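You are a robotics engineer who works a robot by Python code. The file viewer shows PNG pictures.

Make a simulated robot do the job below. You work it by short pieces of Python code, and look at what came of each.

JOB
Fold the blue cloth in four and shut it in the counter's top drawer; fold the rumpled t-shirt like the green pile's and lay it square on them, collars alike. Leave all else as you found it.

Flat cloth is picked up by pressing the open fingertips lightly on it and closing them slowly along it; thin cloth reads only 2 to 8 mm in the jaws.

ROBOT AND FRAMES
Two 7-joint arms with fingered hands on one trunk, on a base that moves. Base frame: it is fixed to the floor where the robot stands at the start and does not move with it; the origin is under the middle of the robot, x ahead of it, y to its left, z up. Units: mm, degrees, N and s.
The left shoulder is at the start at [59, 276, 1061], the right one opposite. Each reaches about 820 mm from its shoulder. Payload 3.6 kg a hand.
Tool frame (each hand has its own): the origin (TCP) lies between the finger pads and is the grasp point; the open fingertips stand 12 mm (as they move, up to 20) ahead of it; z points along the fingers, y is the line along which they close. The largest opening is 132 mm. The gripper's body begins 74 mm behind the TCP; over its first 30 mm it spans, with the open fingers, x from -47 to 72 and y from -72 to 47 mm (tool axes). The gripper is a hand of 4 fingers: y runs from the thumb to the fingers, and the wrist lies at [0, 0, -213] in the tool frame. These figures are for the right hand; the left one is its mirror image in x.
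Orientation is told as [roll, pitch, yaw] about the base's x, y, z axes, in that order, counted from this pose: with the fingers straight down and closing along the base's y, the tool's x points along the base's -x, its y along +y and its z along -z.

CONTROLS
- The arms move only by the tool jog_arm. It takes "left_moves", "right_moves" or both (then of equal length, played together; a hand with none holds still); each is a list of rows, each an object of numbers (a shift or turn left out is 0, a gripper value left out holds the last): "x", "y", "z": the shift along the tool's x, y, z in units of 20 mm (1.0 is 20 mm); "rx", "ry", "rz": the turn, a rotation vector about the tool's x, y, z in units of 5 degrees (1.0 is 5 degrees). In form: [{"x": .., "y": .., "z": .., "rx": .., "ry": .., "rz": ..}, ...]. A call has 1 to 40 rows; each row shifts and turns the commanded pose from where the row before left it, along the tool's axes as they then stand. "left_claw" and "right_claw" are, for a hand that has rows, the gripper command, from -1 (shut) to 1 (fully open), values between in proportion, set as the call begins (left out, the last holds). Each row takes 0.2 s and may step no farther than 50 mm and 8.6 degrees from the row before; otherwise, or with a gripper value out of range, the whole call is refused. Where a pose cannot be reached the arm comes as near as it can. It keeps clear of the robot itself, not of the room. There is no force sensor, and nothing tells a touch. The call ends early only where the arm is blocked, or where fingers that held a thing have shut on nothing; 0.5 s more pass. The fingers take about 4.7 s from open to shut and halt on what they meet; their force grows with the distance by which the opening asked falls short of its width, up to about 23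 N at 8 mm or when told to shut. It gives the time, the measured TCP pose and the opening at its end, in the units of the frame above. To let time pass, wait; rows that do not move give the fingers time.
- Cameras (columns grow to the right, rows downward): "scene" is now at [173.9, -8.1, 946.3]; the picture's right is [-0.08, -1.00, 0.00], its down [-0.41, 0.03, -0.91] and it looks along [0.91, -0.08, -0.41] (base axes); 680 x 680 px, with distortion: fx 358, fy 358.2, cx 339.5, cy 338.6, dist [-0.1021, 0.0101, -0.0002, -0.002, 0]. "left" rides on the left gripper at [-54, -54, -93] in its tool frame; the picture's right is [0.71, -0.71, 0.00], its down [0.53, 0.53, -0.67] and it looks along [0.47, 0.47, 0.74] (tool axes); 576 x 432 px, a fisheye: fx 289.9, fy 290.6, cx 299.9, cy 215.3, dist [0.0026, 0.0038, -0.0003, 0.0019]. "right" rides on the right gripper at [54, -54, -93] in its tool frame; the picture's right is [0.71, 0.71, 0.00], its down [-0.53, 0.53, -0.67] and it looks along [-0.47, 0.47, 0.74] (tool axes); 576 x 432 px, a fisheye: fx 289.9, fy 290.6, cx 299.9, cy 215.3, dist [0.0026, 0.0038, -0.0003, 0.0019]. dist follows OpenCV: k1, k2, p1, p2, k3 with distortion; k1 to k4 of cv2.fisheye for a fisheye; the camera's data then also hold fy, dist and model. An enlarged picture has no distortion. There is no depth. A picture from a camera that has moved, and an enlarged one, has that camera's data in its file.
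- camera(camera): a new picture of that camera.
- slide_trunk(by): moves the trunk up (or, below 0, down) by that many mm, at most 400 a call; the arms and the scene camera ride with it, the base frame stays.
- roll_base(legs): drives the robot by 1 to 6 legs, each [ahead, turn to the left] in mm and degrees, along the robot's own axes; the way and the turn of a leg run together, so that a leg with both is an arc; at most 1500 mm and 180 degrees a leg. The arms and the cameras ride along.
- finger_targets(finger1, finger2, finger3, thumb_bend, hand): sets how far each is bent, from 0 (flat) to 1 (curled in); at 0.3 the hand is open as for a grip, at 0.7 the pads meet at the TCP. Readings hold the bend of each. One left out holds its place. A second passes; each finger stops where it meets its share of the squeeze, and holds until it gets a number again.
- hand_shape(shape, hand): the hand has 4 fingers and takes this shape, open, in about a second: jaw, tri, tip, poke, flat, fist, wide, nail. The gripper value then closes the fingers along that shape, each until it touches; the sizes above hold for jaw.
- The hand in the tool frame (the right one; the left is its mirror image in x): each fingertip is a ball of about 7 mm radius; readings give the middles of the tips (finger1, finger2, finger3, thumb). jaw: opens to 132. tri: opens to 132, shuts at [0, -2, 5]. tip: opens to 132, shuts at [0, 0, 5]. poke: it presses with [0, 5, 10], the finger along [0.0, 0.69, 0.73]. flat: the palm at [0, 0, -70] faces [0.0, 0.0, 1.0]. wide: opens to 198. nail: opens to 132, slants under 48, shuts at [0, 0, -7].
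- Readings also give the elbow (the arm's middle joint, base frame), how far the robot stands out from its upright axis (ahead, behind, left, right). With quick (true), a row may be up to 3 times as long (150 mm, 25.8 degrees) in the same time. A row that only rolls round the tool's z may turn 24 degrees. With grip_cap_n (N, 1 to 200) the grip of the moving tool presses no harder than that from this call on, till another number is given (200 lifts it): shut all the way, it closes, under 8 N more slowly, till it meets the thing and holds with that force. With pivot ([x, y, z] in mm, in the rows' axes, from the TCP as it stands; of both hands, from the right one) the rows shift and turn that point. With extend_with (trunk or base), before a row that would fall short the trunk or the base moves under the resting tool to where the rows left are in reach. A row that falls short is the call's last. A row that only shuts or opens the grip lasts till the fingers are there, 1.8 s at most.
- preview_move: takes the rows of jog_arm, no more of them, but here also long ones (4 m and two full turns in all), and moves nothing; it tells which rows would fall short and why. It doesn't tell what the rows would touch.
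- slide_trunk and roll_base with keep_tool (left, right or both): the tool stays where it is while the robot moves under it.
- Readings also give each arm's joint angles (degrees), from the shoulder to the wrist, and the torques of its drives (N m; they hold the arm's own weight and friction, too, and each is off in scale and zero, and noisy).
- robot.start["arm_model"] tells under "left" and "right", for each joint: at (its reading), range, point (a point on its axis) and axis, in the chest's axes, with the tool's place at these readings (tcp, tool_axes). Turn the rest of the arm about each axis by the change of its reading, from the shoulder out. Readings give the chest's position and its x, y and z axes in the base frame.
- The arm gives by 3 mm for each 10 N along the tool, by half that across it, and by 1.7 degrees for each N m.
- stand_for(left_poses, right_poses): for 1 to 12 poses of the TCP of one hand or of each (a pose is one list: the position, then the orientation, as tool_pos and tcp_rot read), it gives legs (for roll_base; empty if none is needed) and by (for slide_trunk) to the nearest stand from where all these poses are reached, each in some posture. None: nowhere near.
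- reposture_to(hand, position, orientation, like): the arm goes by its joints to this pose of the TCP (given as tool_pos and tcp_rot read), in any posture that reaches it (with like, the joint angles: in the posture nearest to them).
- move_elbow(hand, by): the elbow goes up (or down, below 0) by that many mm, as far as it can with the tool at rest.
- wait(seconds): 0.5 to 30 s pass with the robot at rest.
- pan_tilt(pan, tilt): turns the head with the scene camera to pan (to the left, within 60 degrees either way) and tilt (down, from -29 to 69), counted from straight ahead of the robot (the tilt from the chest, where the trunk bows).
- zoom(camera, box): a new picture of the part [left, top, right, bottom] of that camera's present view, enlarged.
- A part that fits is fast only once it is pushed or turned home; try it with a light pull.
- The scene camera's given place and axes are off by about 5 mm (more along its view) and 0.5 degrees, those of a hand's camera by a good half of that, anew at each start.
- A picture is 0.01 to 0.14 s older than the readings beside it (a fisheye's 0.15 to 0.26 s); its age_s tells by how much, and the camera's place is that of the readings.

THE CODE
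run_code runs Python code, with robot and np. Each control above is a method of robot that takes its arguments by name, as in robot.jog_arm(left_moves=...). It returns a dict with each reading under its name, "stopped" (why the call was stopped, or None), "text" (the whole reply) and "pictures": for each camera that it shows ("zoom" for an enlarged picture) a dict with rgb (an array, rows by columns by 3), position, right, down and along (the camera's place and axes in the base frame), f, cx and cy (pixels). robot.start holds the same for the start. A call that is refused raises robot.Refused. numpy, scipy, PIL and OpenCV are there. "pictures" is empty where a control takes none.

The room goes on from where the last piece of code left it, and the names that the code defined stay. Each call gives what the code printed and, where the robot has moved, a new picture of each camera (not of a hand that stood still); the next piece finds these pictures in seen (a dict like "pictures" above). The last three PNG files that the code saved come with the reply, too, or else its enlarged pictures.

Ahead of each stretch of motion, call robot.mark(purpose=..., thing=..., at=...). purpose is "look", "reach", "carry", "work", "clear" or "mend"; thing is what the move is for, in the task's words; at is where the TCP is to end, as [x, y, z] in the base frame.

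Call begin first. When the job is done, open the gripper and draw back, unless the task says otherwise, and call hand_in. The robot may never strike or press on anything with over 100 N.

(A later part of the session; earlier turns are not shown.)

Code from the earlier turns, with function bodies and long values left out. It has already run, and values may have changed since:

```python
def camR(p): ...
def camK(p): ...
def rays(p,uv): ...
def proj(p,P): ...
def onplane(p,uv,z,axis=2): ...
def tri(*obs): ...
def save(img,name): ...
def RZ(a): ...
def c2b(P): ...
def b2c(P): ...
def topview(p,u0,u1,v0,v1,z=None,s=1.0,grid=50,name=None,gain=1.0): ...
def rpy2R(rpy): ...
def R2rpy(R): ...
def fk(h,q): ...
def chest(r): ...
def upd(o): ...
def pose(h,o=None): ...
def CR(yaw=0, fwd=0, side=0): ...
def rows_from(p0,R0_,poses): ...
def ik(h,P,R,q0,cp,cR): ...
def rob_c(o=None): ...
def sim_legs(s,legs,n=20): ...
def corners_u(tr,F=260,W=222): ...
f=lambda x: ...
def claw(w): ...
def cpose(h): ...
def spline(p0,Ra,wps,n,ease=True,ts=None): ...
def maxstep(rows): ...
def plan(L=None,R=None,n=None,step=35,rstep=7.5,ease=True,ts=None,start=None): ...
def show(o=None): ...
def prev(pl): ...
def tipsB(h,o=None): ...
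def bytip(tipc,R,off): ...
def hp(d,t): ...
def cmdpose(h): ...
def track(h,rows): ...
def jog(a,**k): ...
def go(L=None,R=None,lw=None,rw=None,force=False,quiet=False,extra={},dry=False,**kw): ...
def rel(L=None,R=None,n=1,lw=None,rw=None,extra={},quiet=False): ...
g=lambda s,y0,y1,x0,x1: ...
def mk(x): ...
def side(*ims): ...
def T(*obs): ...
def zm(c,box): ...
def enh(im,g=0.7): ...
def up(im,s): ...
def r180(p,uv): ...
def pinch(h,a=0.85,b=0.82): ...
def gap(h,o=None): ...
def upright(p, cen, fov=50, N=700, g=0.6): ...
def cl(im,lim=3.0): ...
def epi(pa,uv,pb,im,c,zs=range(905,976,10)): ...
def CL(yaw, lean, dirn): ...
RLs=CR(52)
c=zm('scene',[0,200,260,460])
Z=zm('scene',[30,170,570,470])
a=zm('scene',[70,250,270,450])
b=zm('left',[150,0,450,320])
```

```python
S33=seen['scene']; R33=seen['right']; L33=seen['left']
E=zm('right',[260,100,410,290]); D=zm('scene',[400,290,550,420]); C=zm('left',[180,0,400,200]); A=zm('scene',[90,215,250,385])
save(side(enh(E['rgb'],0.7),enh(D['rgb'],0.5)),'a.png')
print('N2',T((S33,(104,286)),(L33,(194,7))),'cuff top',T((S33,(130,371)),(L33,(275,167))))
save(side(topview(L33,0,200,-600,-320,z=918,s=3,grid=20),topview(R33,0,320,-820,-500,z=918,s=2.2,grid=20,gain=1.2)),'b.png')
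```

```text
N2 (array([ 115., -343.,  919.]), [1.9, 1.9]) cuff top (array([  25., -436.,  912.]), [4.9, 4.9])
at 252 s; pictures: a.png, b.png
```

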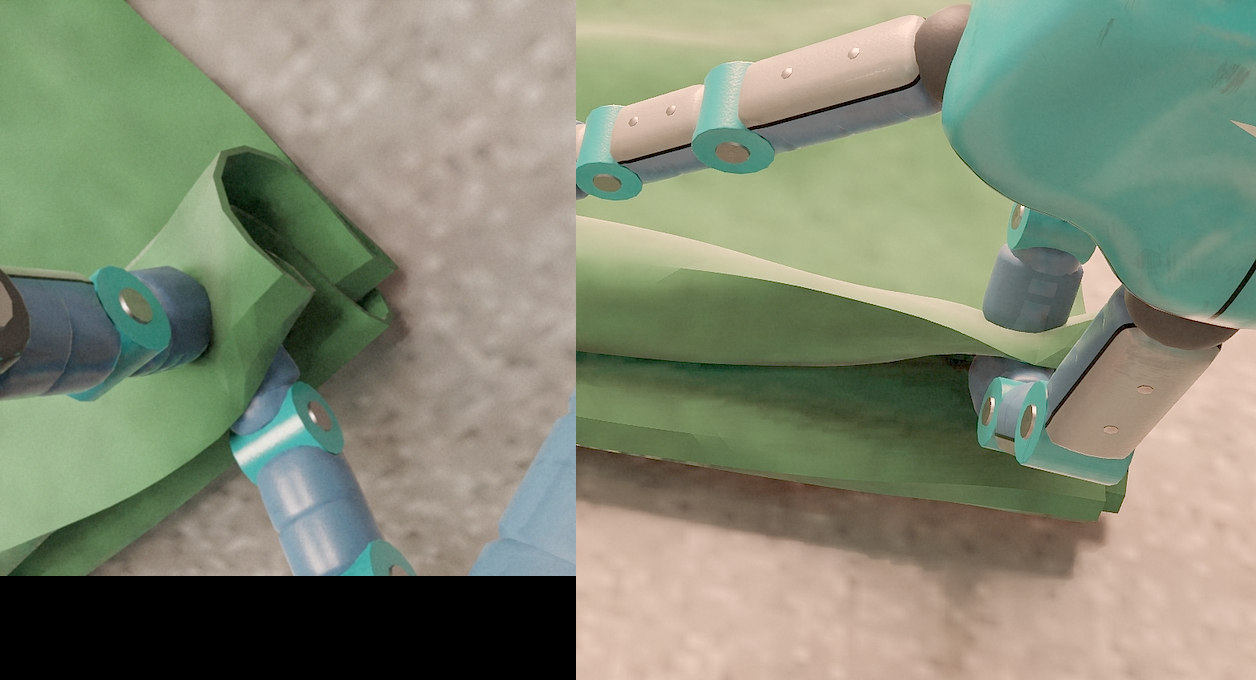

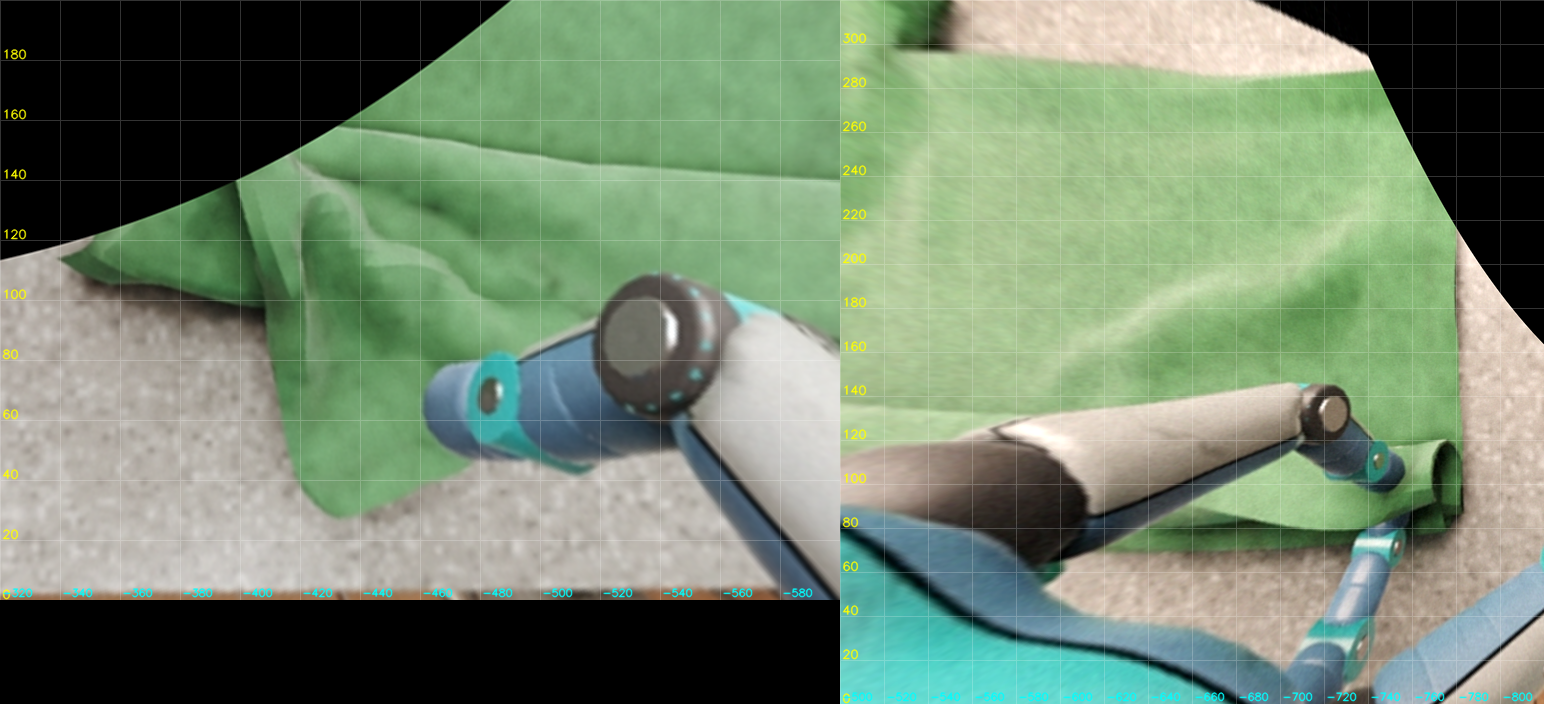

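```python
robot.mark(purpose='reach',thing="t-shirt's near cuff",at=c2b([44,-447,925]).tolist())
RLs=CL(104,5,14)
o=go(L=[([48,-445,965],CL(98,4,14)),([44,-447,940],RLs),([44,-447,925],RLs)],lw=32,n=8)
a=zm('left',[190,90,400,300])
o=rel(L=[3,0,0],n=6,lw=8,quiet=True); print(gap('left'))
o=pinch('left'); print(gap('left'))
b=zm('left',[190,90,400,300]); save(side(enh(a['rgb'],0.85),enh(b['rgb'],0.85)),'a.png')
```

```text
8 rows
left c [  42.7 -447.6  925.5] rpy [ -4.6   0.  103.9] tip w 32.8 q [51.9, 60.4, -83.3, 131.5, -127.2, 76.6, 100.3] 
    tips [[-96.2, -0.6, -8.3], [-0.1, 20.9, 4.0], [95.9, -0.4, -8.8], [1.3, -23.3, 5.2]] bend [0.05, 0.62, 0.06, 0.6] tq [8.02, 4.53, 2.76, -0.07, -0.4, -0.32, -0.19]
right c [ 109.3 -759.6  936.7] rpy [-11.7  -0.3  88.2] fingers w 82.3 q [62.9, 29.7, -82.7, 111.7, 52.1, -84.5, -81.4] 
    tips [[96.6, 0.6, -10.3], [0.4, 12.9, 4.3], [-98.5, 0.1, -12.1], [0.2, 1.5, -0.2]] bend [0.05, 0.67, 0.0, 0.72] tq [13.3, 1.39, 5.75, 1.83, 0.05, 0.25, -0.09]
stopped None clock 253.9 chest [-250.5 -688.5 1303. ] robot [-249.1 -686.8    0.3]
(15.0, [-0.4, 1.5, 3.9])
(14.1, [0.2, 1.1, 2.6])
at 257 s; pictures: scene, left, a.png
```

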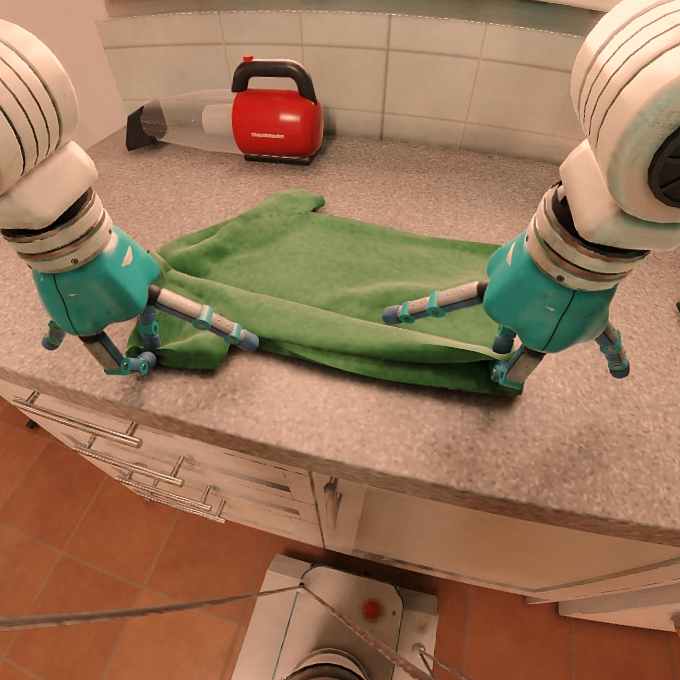

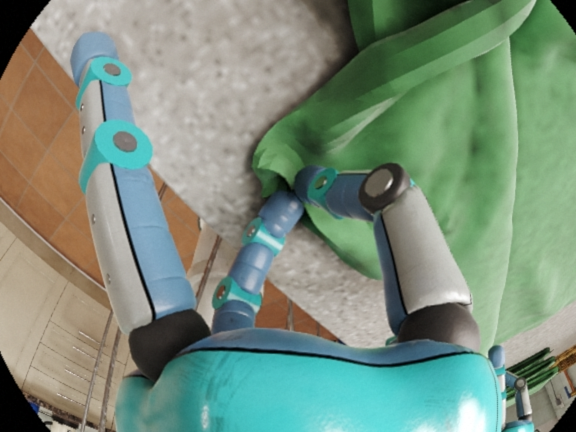

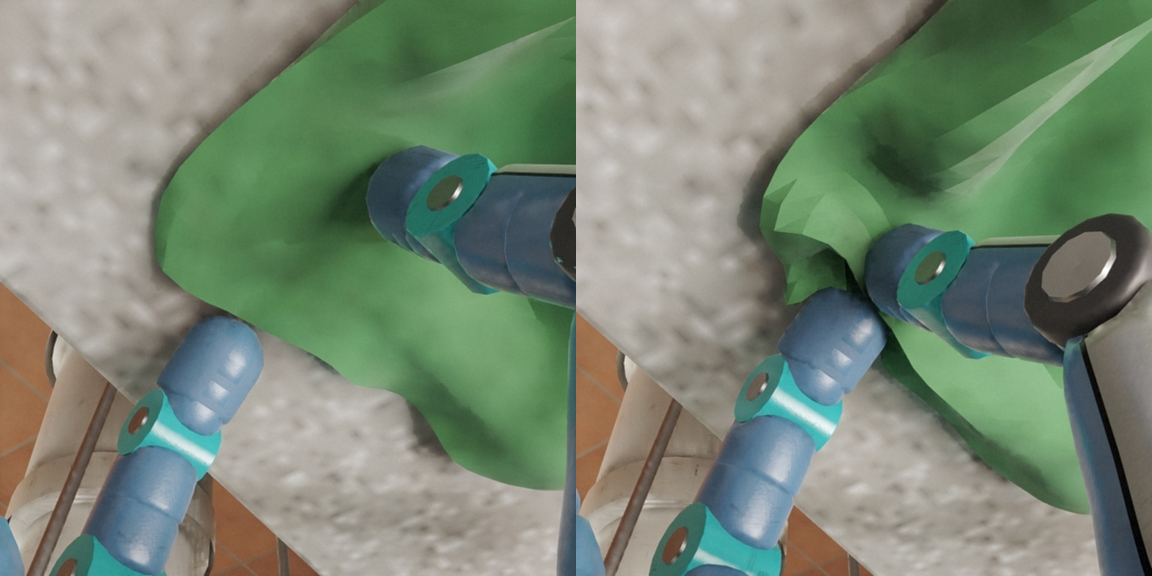

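```python
robot.mark(purpose='work',thing="t-shirt, fold the near side and sleeve in",at=c2b([182,-450,950]).tolist())
o=go(L=[([42,-446,975],CR(100,0)),([34,-445,1032],CR(92,-8))],R=[([92,-759,957],CR(88,0)),([64,-759,976],CR(88,-14))],n=8,ts=[1,2]); print(gap('left'),gap('right'))
a=zm('scene',[0,170,330,450]); save(enh(a['rgb'],0.6),'a.png')
```

```text
8 rows
left c [  34.8 -444.6 1031.5] rpy [ 8.2 -0.1 92. ] fingers w 86.9 q [64.9, 67.6, -75.2, 134.0, -93.9, 81.6, 81.0] 
    tips [[-100.7, -0.3, -14.1], [-0.4, 8.9, 3.6], [98.1, -0.7, -11.8], [0.3, -3.6, 2.7]] bend [0.0, 0.7, 0.02, 0.68] tq [10.02, 4.51, 4.59, 0.11, 0.09, -0.07, -0.06]
right c [  64.  -759.3  975.2] rpy [14.1  0.7 88.2] fingers w 82.3 q [63.8, 29.9, -73.9, 105.7, 82.2, -89.4, -91.7] 
    tips [[96.6, 0.6, -10.3], [0.4, 12.9, 4.3], [-98.5, 0.1, -12.1], [0.2, 1.5, -0.2]] bend [0.05, 0.67, 0.0, 0.72] tq [14.53, 2.66, 5.96, 1.6, 0.34, 0.14, -0.13]
stopped None clock 259.1 chest [-249.6 -688.1 1303.1] robot [-249.1 -686.8    0.3]
(12.6, [-0.1, 2.7, 3.2]) (12.3, [0.3, 7.2, 2.0])
at 259 s; pictures: scene, right, left, a.png
```

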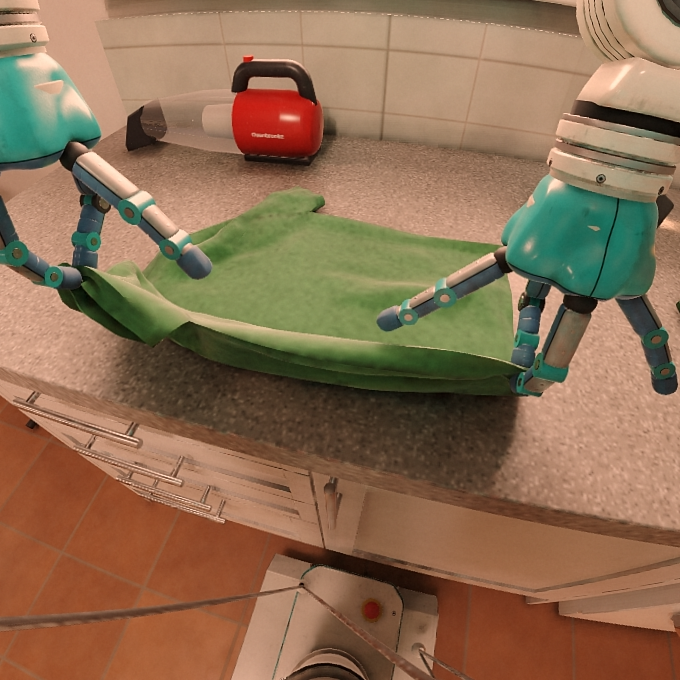

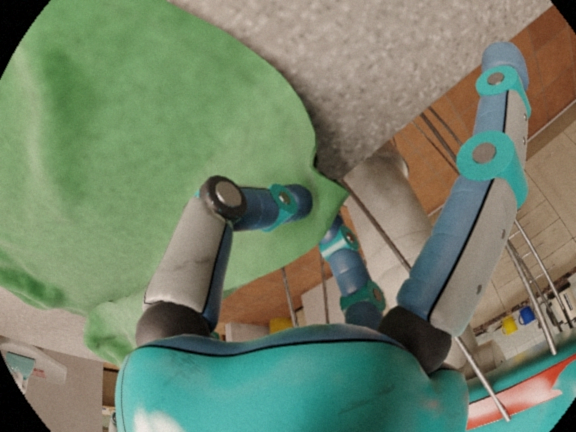

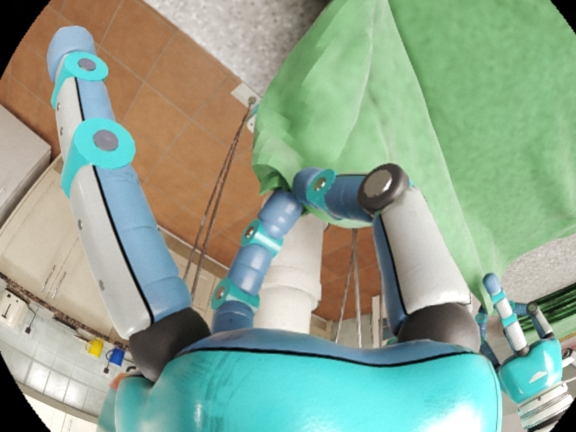

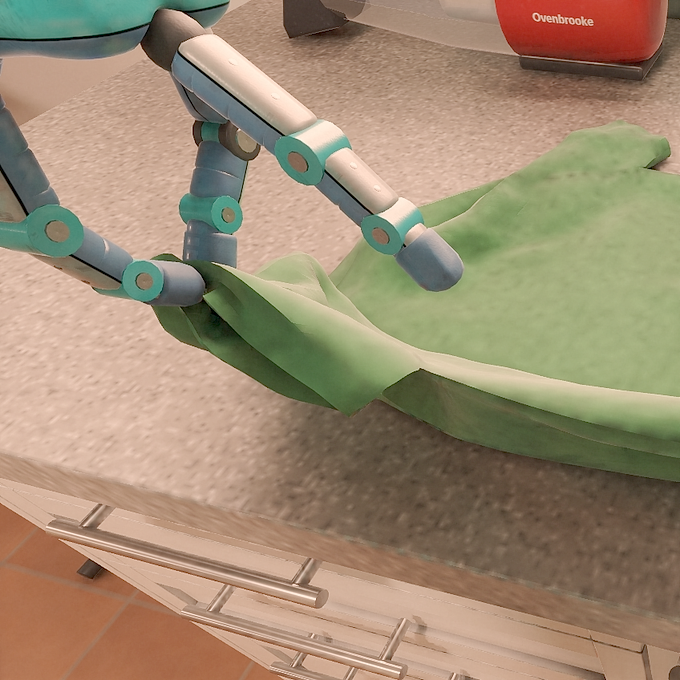

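```python
o=go(L=[([85,-446,1038],CR(88,-16)),([145,-448,1002],CR(82,-25)),([184,-450,955],CR(78,-30))],R=[([76,-759,976],CR(88,-24)),([98,-759,962],CR(88,-34)),([112,-759,941],CR(88,-42))],n=10,ts=[1,2,3]); print(gap('left'),gap('right'))
Z=zm('scene',[60,170,570,440]); save(topview(Z,0,400,-830,-300,z=918,s=2.1,grid=50,gain=1.5),'c.png')
a=zm('left',[150,20,450,320]); b=zm('right',[150,20,450,320]); save(side(enh(a['rgb'],0.85),enh(b['rgb'],0.8)),'a.png')
```

```text
10 rows
left c [ 184.  -449.8  953.8] rpy [29.6  6.  79.7] fingers w 86.9 q [66.6, 38.3, -78.1, 66.1, -79.0, 95.5, 26.9] 
    tips [[-100.7, -0.3, -14.1], [0.3, 10.5, 3.6], [98.1, -0.7, -11.8], [1.0, -3.6, 2.0]] bend [0.0, 0.7, 0.02, 0.68] tq [15.05, 5.19, 4.55, -0.21, 0.14, 0.06, 0.0]
right c [ 111.6 -759.6  940. ] rpy [42.2  1.3 88.6] fingers w 82.3 q [63.3, 15.3, -71.6, 57.8, 101.2, -102.0, -124.2] 
    tips [[96.6, 0.6, -10.3], [0.4, 12.9, 4.3], [-98.5, 0.1, -12.1], [0.2, 1.5, -0.2]] bend [0.05, 0.67, 0.0, 0.72] tq [15.79, 1.97, 4.59, 1.02, 0.74, -0.12, -0.22]
stopped None clock 261.9 chest [-249.6 -688.1 1303.1] robot [-249.1 -686.8    0.3]
(14.2, [0.6, 3.4, 2.8]) (12.3, [0.3, 7.2, 2.0])
at 262 s; pictures: scene, right, left, c.png, a.png
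```

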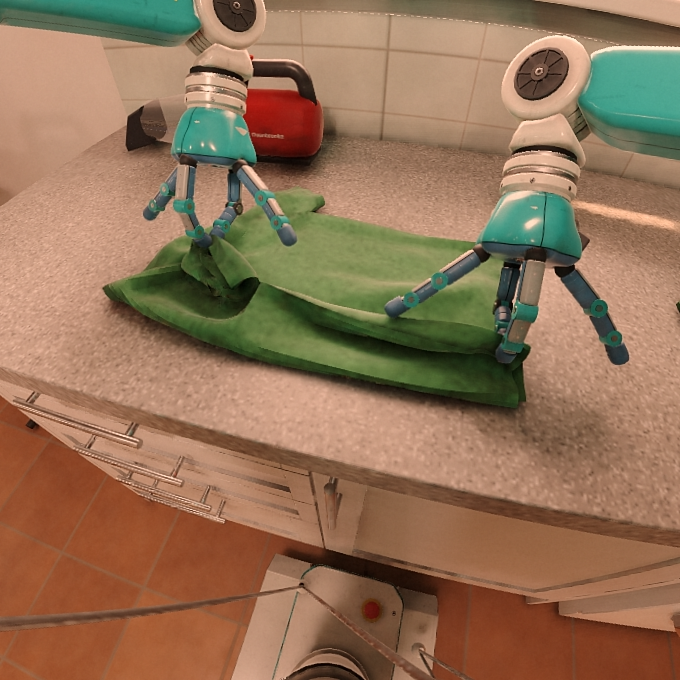

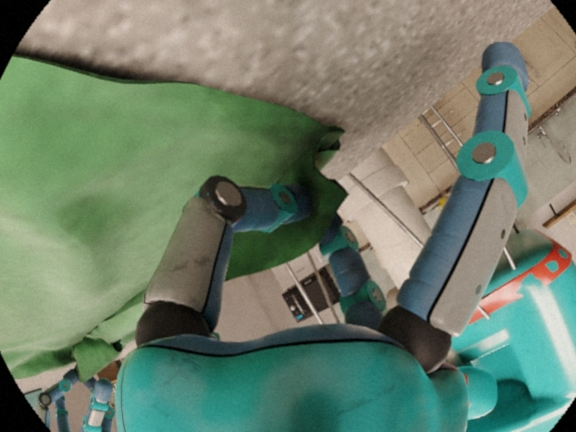

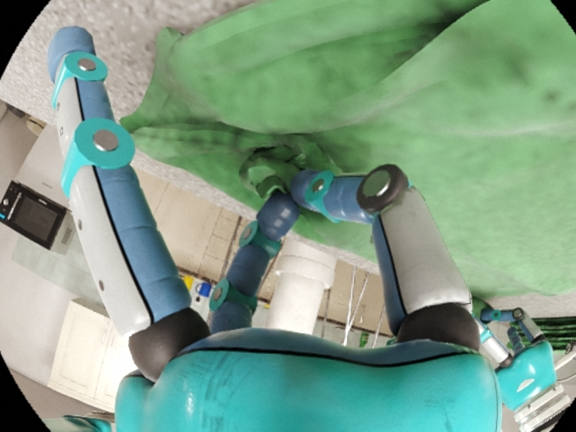

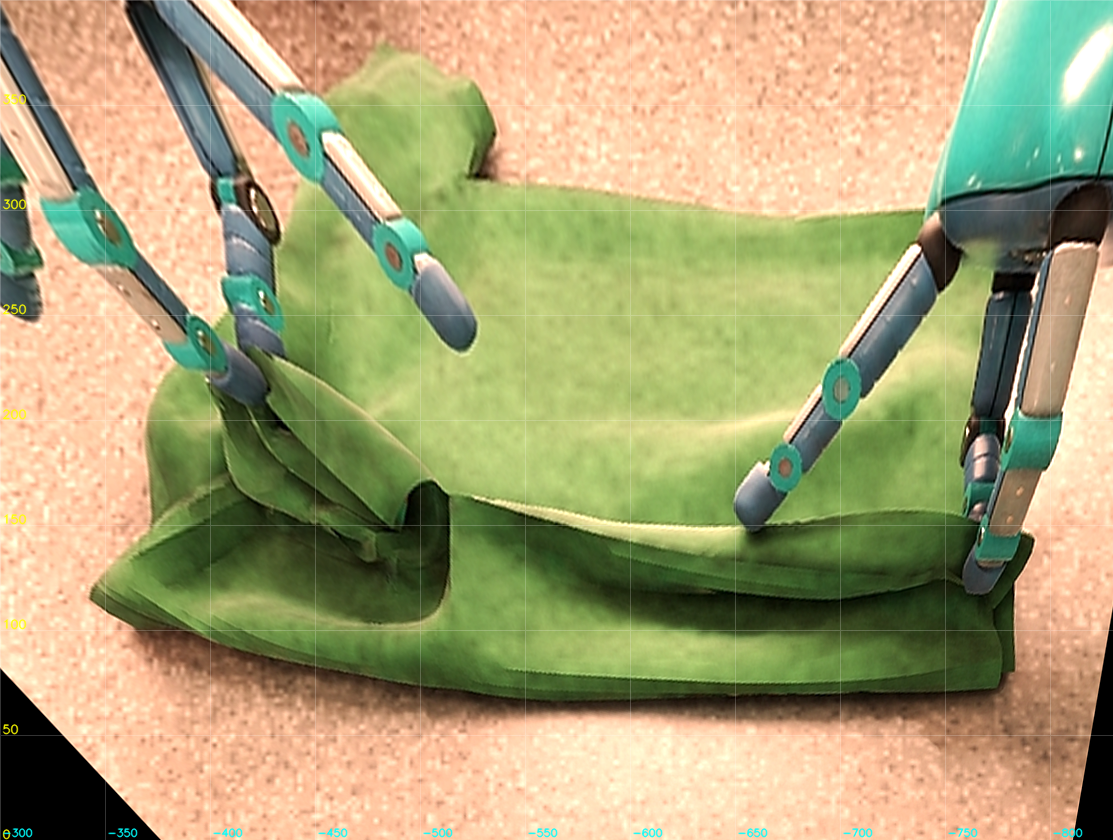

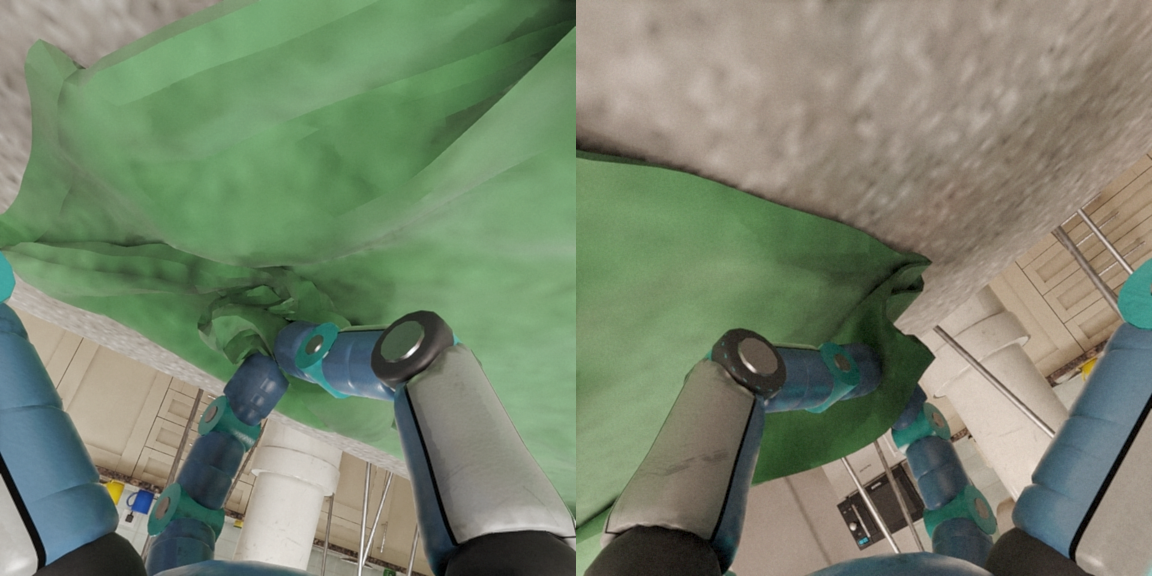

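```python
a=zm('scene',[90,200,290,380]); b=zm('scene',[360,270,560,430]); save(side(enh(a['rgb'],0.5),enh(b['rgb'],0.5)),'a.png')
```

```text
at 262 s; pictures: a.png
```

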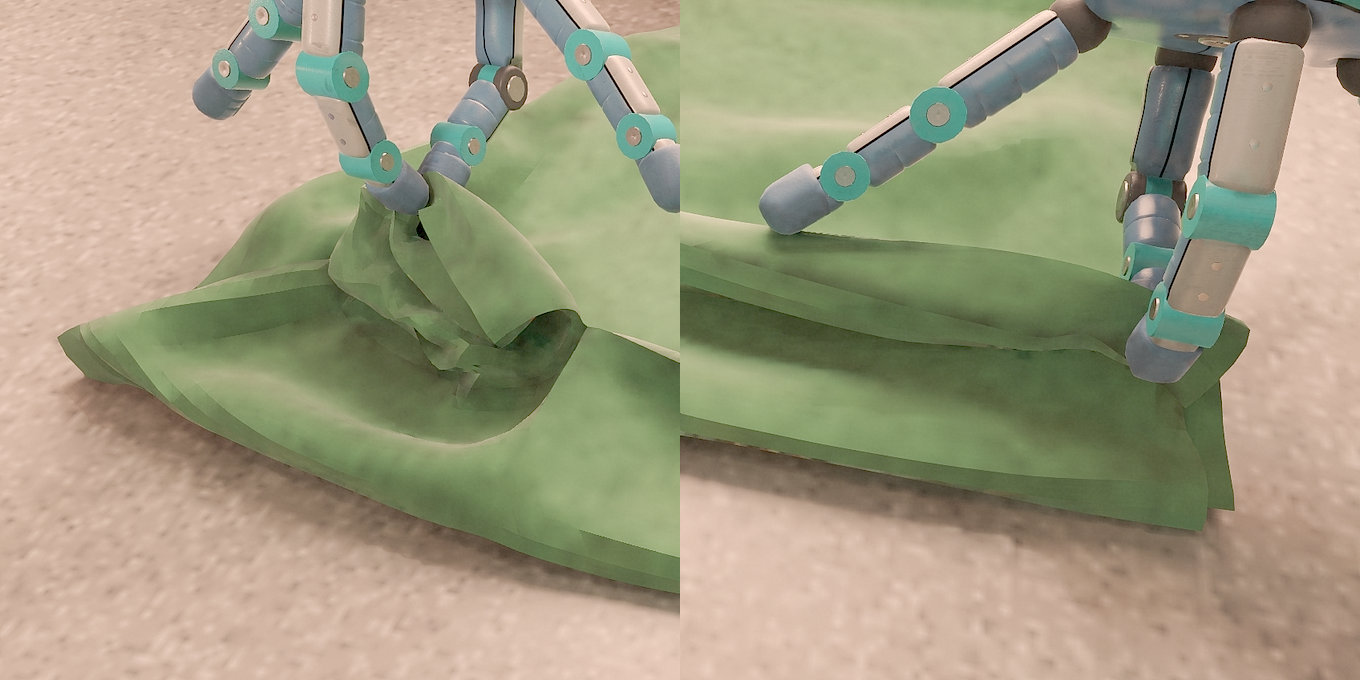

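```python
import inspect
def cam(c): return robot.camera(camera=c)['pictures'][c]
S=cam('scene'); Lc=cam('left'); Rc=cam('right')
save(up(enh(S['rgb']),1.6),'a.png')
save(side(up(enh(Lc['rgb']),1.4),up(enh(Rc['rgb']),1.4)),'b.png')
topview(S,-20,450,-900,-250,s=1.8,name='c.png',gain=1.3)
show()
```

```text
left c [ 184.  -449.8  953.8] rpy [29.6  6.  79.7] fingers w 86.9 q [66.6, 38.3, -78.1, 66.1, -79.0, 95.5, 26.9] 
    tips [[-100.7, -0.3, -14.1], [0.3, 10.5, 3.6], [98.1, -0.7, -11.8], [1.0, -3.6, 2.0]] bend [0.0, 0.7, 0.02, 0.68] tq [15.05, 5.19, 4.55, -0.21, 0.14, 0.06, 0.0]
right c [ 111.6 -759.6  940. ] rpy [42.2  1.3 88.6] fingers w 82.3 q [63.3, 15.3, -71.6, 57.8, 101.2, -102.0, -124.2] 
    tips [[96.6, 0.6, -10.3], [0.4, 12.9, 4.3], [-98.5, 0.1, -12.1], [0.2, 1.5, -0.2]] bend [0.05, 0.67, 0.0, 0.72] tq [15.79, 1.97, 4.59, 1.02, 0.74, -0.12, -0.22]
stopped None clock 261.9 chest [-249.6 -688.1 1303.1] robot [-249.1 -686.8    0.3]
at 262 s; pictures: a.png, b.png, c.png
```

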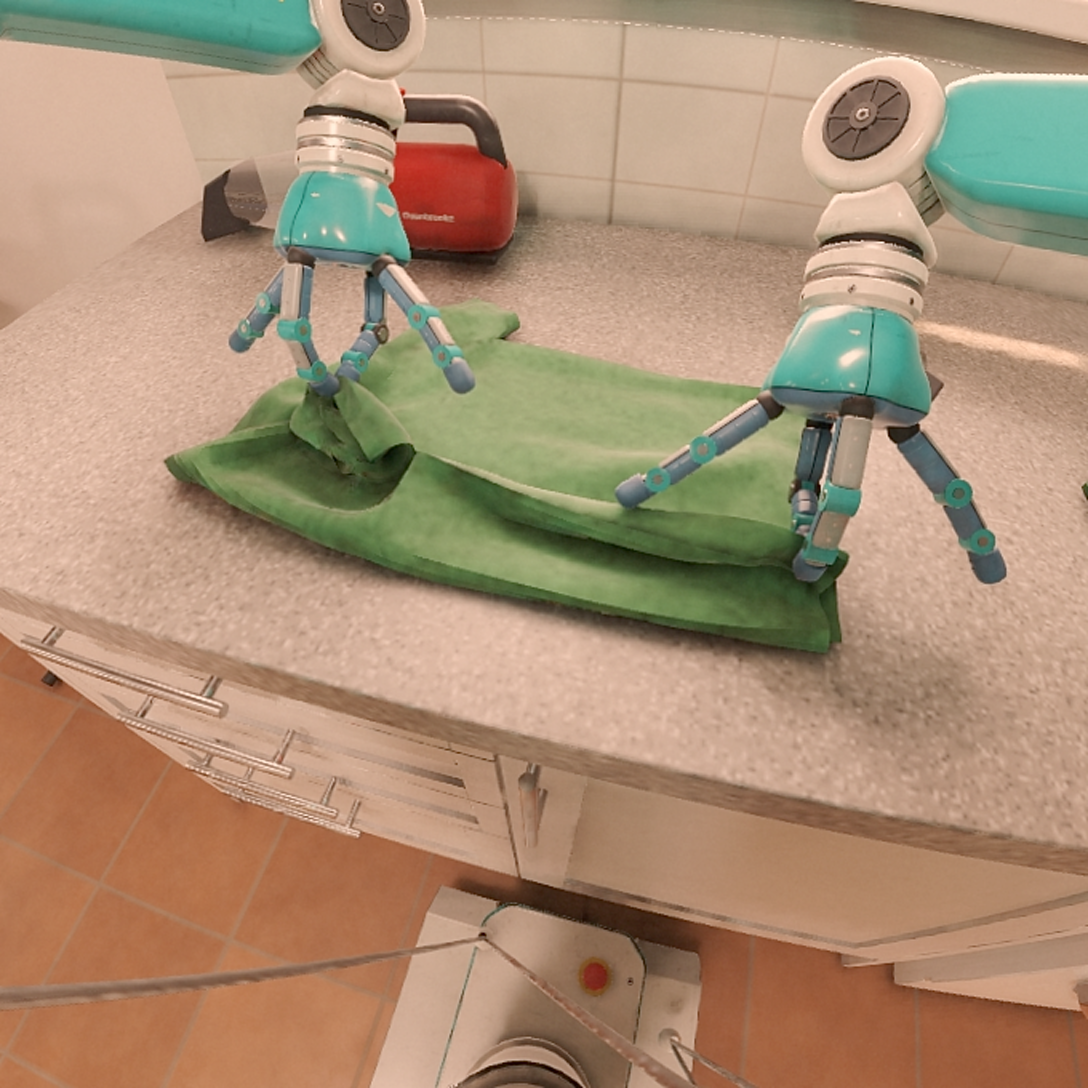

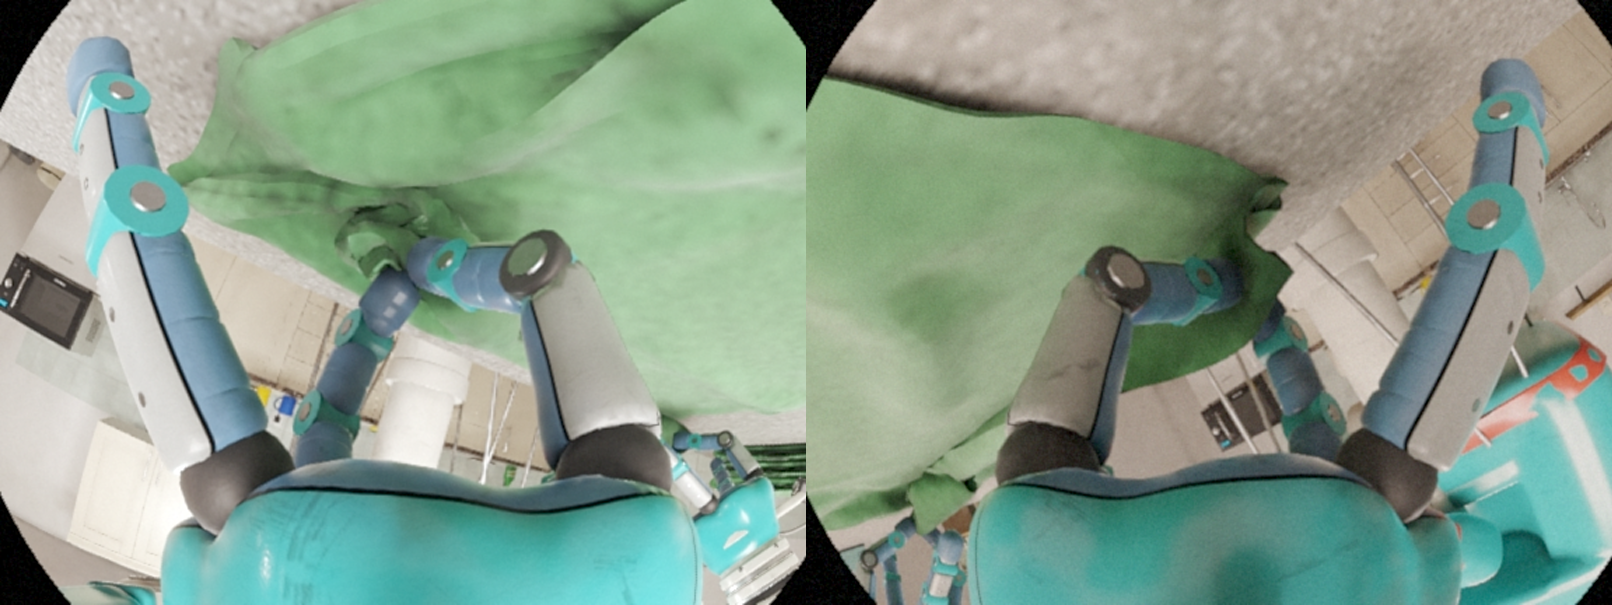

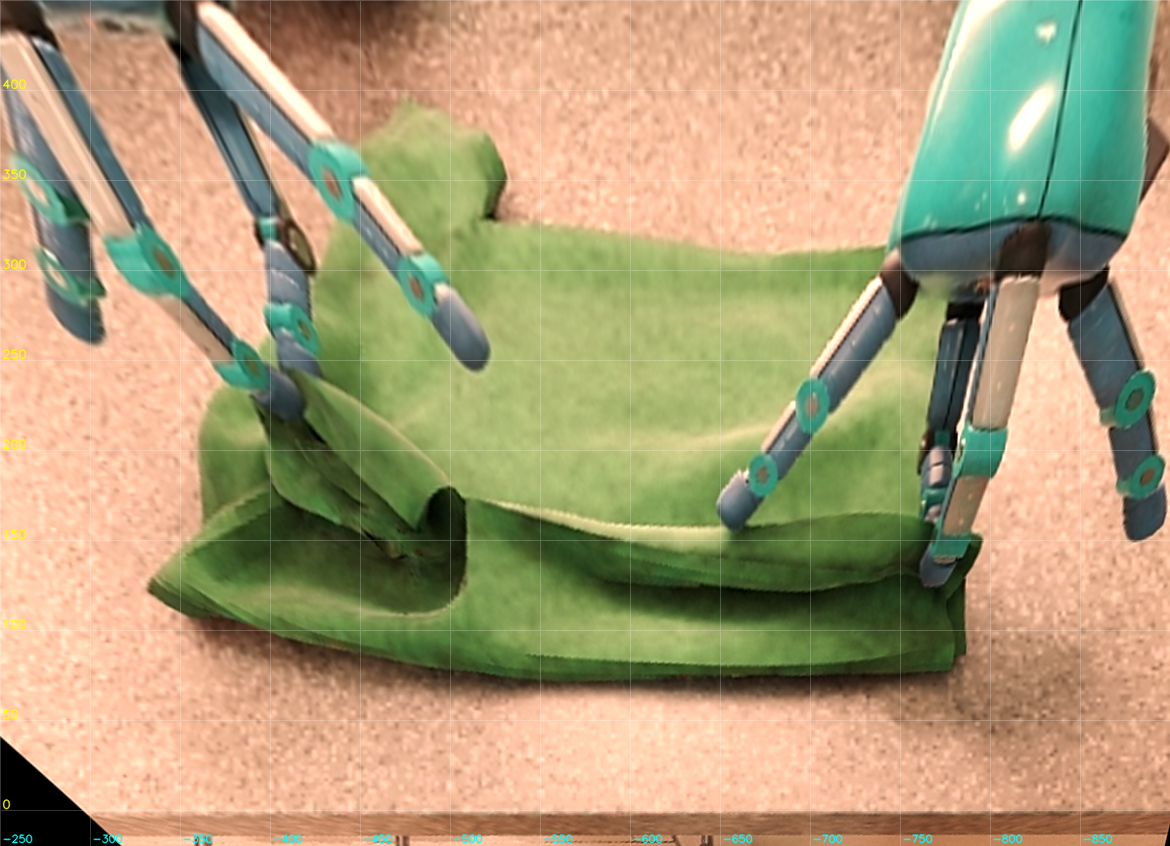

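```python
z1=zm('scene',[90,180,310,400]); z2=zm('scene',[380,250,580,450])
save(up(enh(z1['rgb'],0.6),1.5),'a.png'); save(up(enh(z2['rgb'],0.6),1.5),'b.png')
z3=zm('left',[100,0,400,260]); save(up(enh(z3['rgb'],1.0),1.5),'c.png')
```

```text
at 262 s; pictures: a.png, b.png, c.png
```

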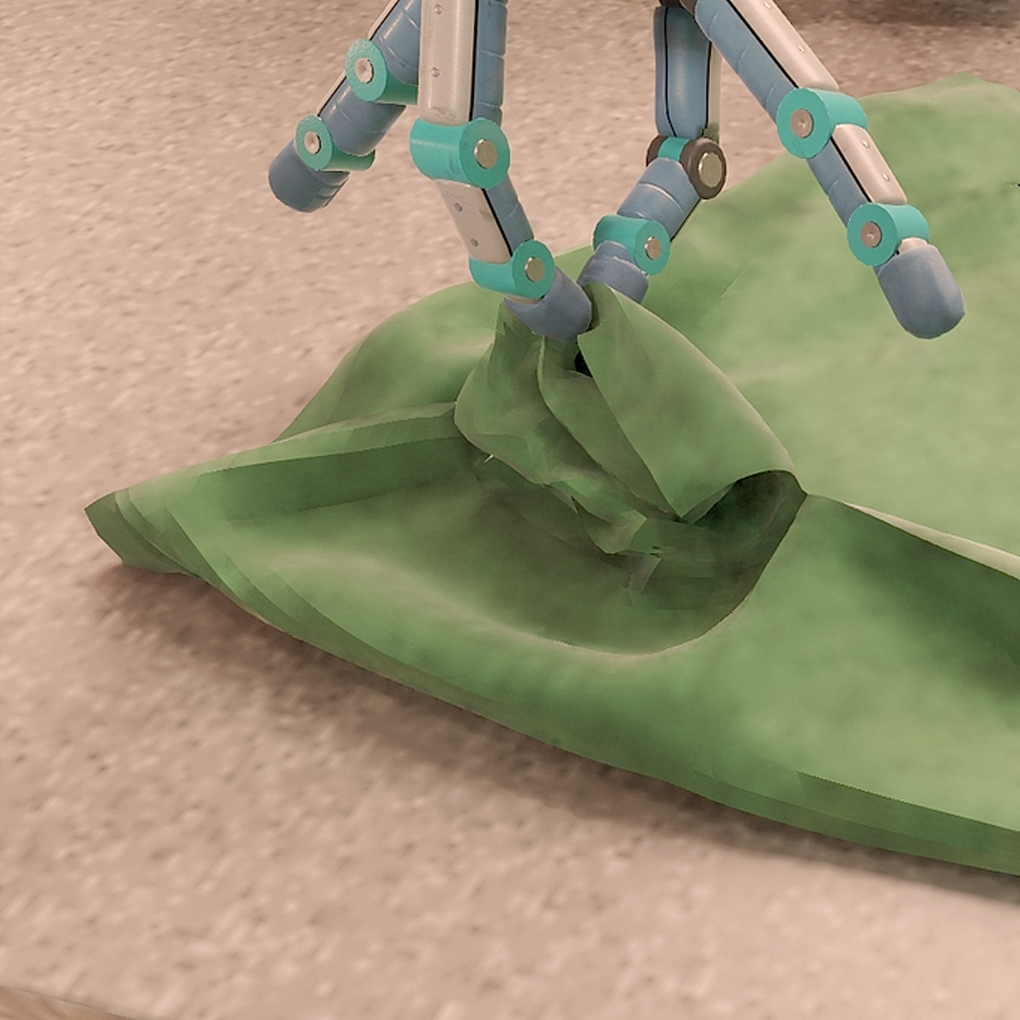

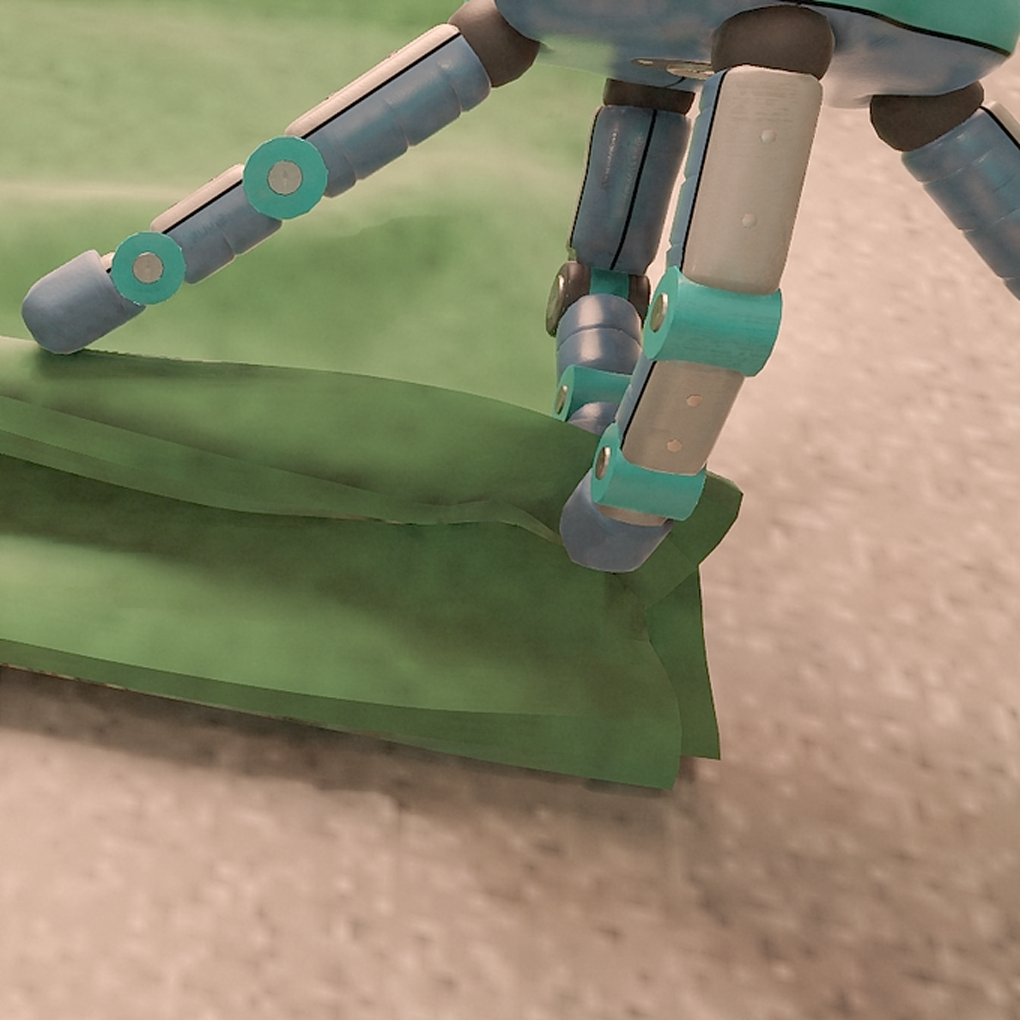

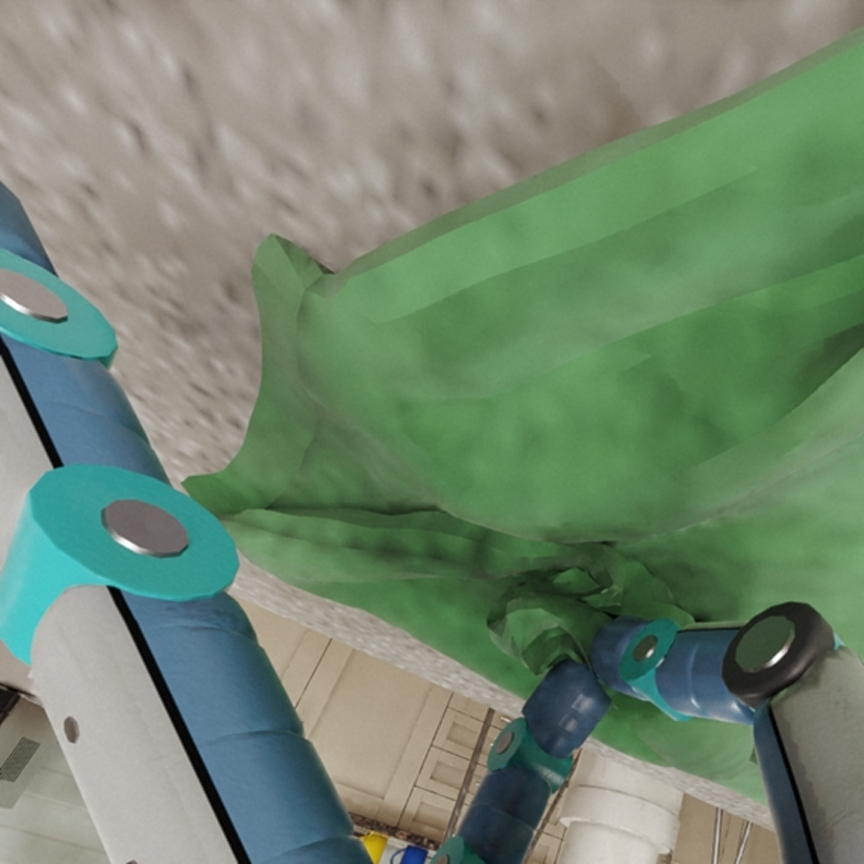

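```python
robot.mark(purpose='work',thing='t-shirt: near side and sleeve folded in',at=c2b([212,-488,945]).round().tolist())
o=go(L=[((198,-468,953),CR(72,-30)),((212,-488,946),CR(66,-30))],R=[((116,-762,939),CR(88,-42)),((121,-765,937),CR(88,-42))],n=6)
print(gap('left'),gap('right'))
z1=zm('scene',[90,180,370,460]); save(up(enh(z1['rgb'],0.6),1.5),'a.png')
z2=zm('scene',[320,220,580,480]); save(up(enh(z2['rgb'],0.6),1.5),'b.png')
```

```text
6 rows
left c [ 212.4 -488.2  944.5] rpy [27.8 12.2 69. ] fingers w 86.9 q [68.9, 27.4, -77.9, 50.1, -79.7, 96.8, 10.0] 
    tips [[-100.7, -0.3, -14.1], [0.3, 10.5, 3.6], [98.1, -0.7, -11.8], [1.0, -3.6, 2.0]] bend [0.0, 0.7, 0.02, 0.68] tq [15.89, 3.57, 4.24, -1.05, 0.2, 0.25, -0.21]
right c [ 120.7 -765.7  935.8] rpy [42.2  1.3 88.6] fingers w 82.3 q [63.6, 14.7, -71.7, 54.5, 100.8, -102.5, -126.9] 
    tips [[96.6, 0.6, -10.3], [0.4, 12.9, 4.3], [-98.5, 0.1, -12.1], [0.2, 1.5, -0.2]] bend [0.05, 0.67, 0.0, 0.72] tq [16.97, 2.57, 4.68, 1.14, 0.62, -0.04, -0.12]
stopped None clock 263.7 chest [-249.4 -688.1 1303.1] robot [-249.1 -686.8    0.3]
(14.2, [0.6, 3.4, 2.8]) (12.3, [0.3, 7.2, 2.0])
at 264 s; pictures: scene, right, left, a.png, b.png
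```

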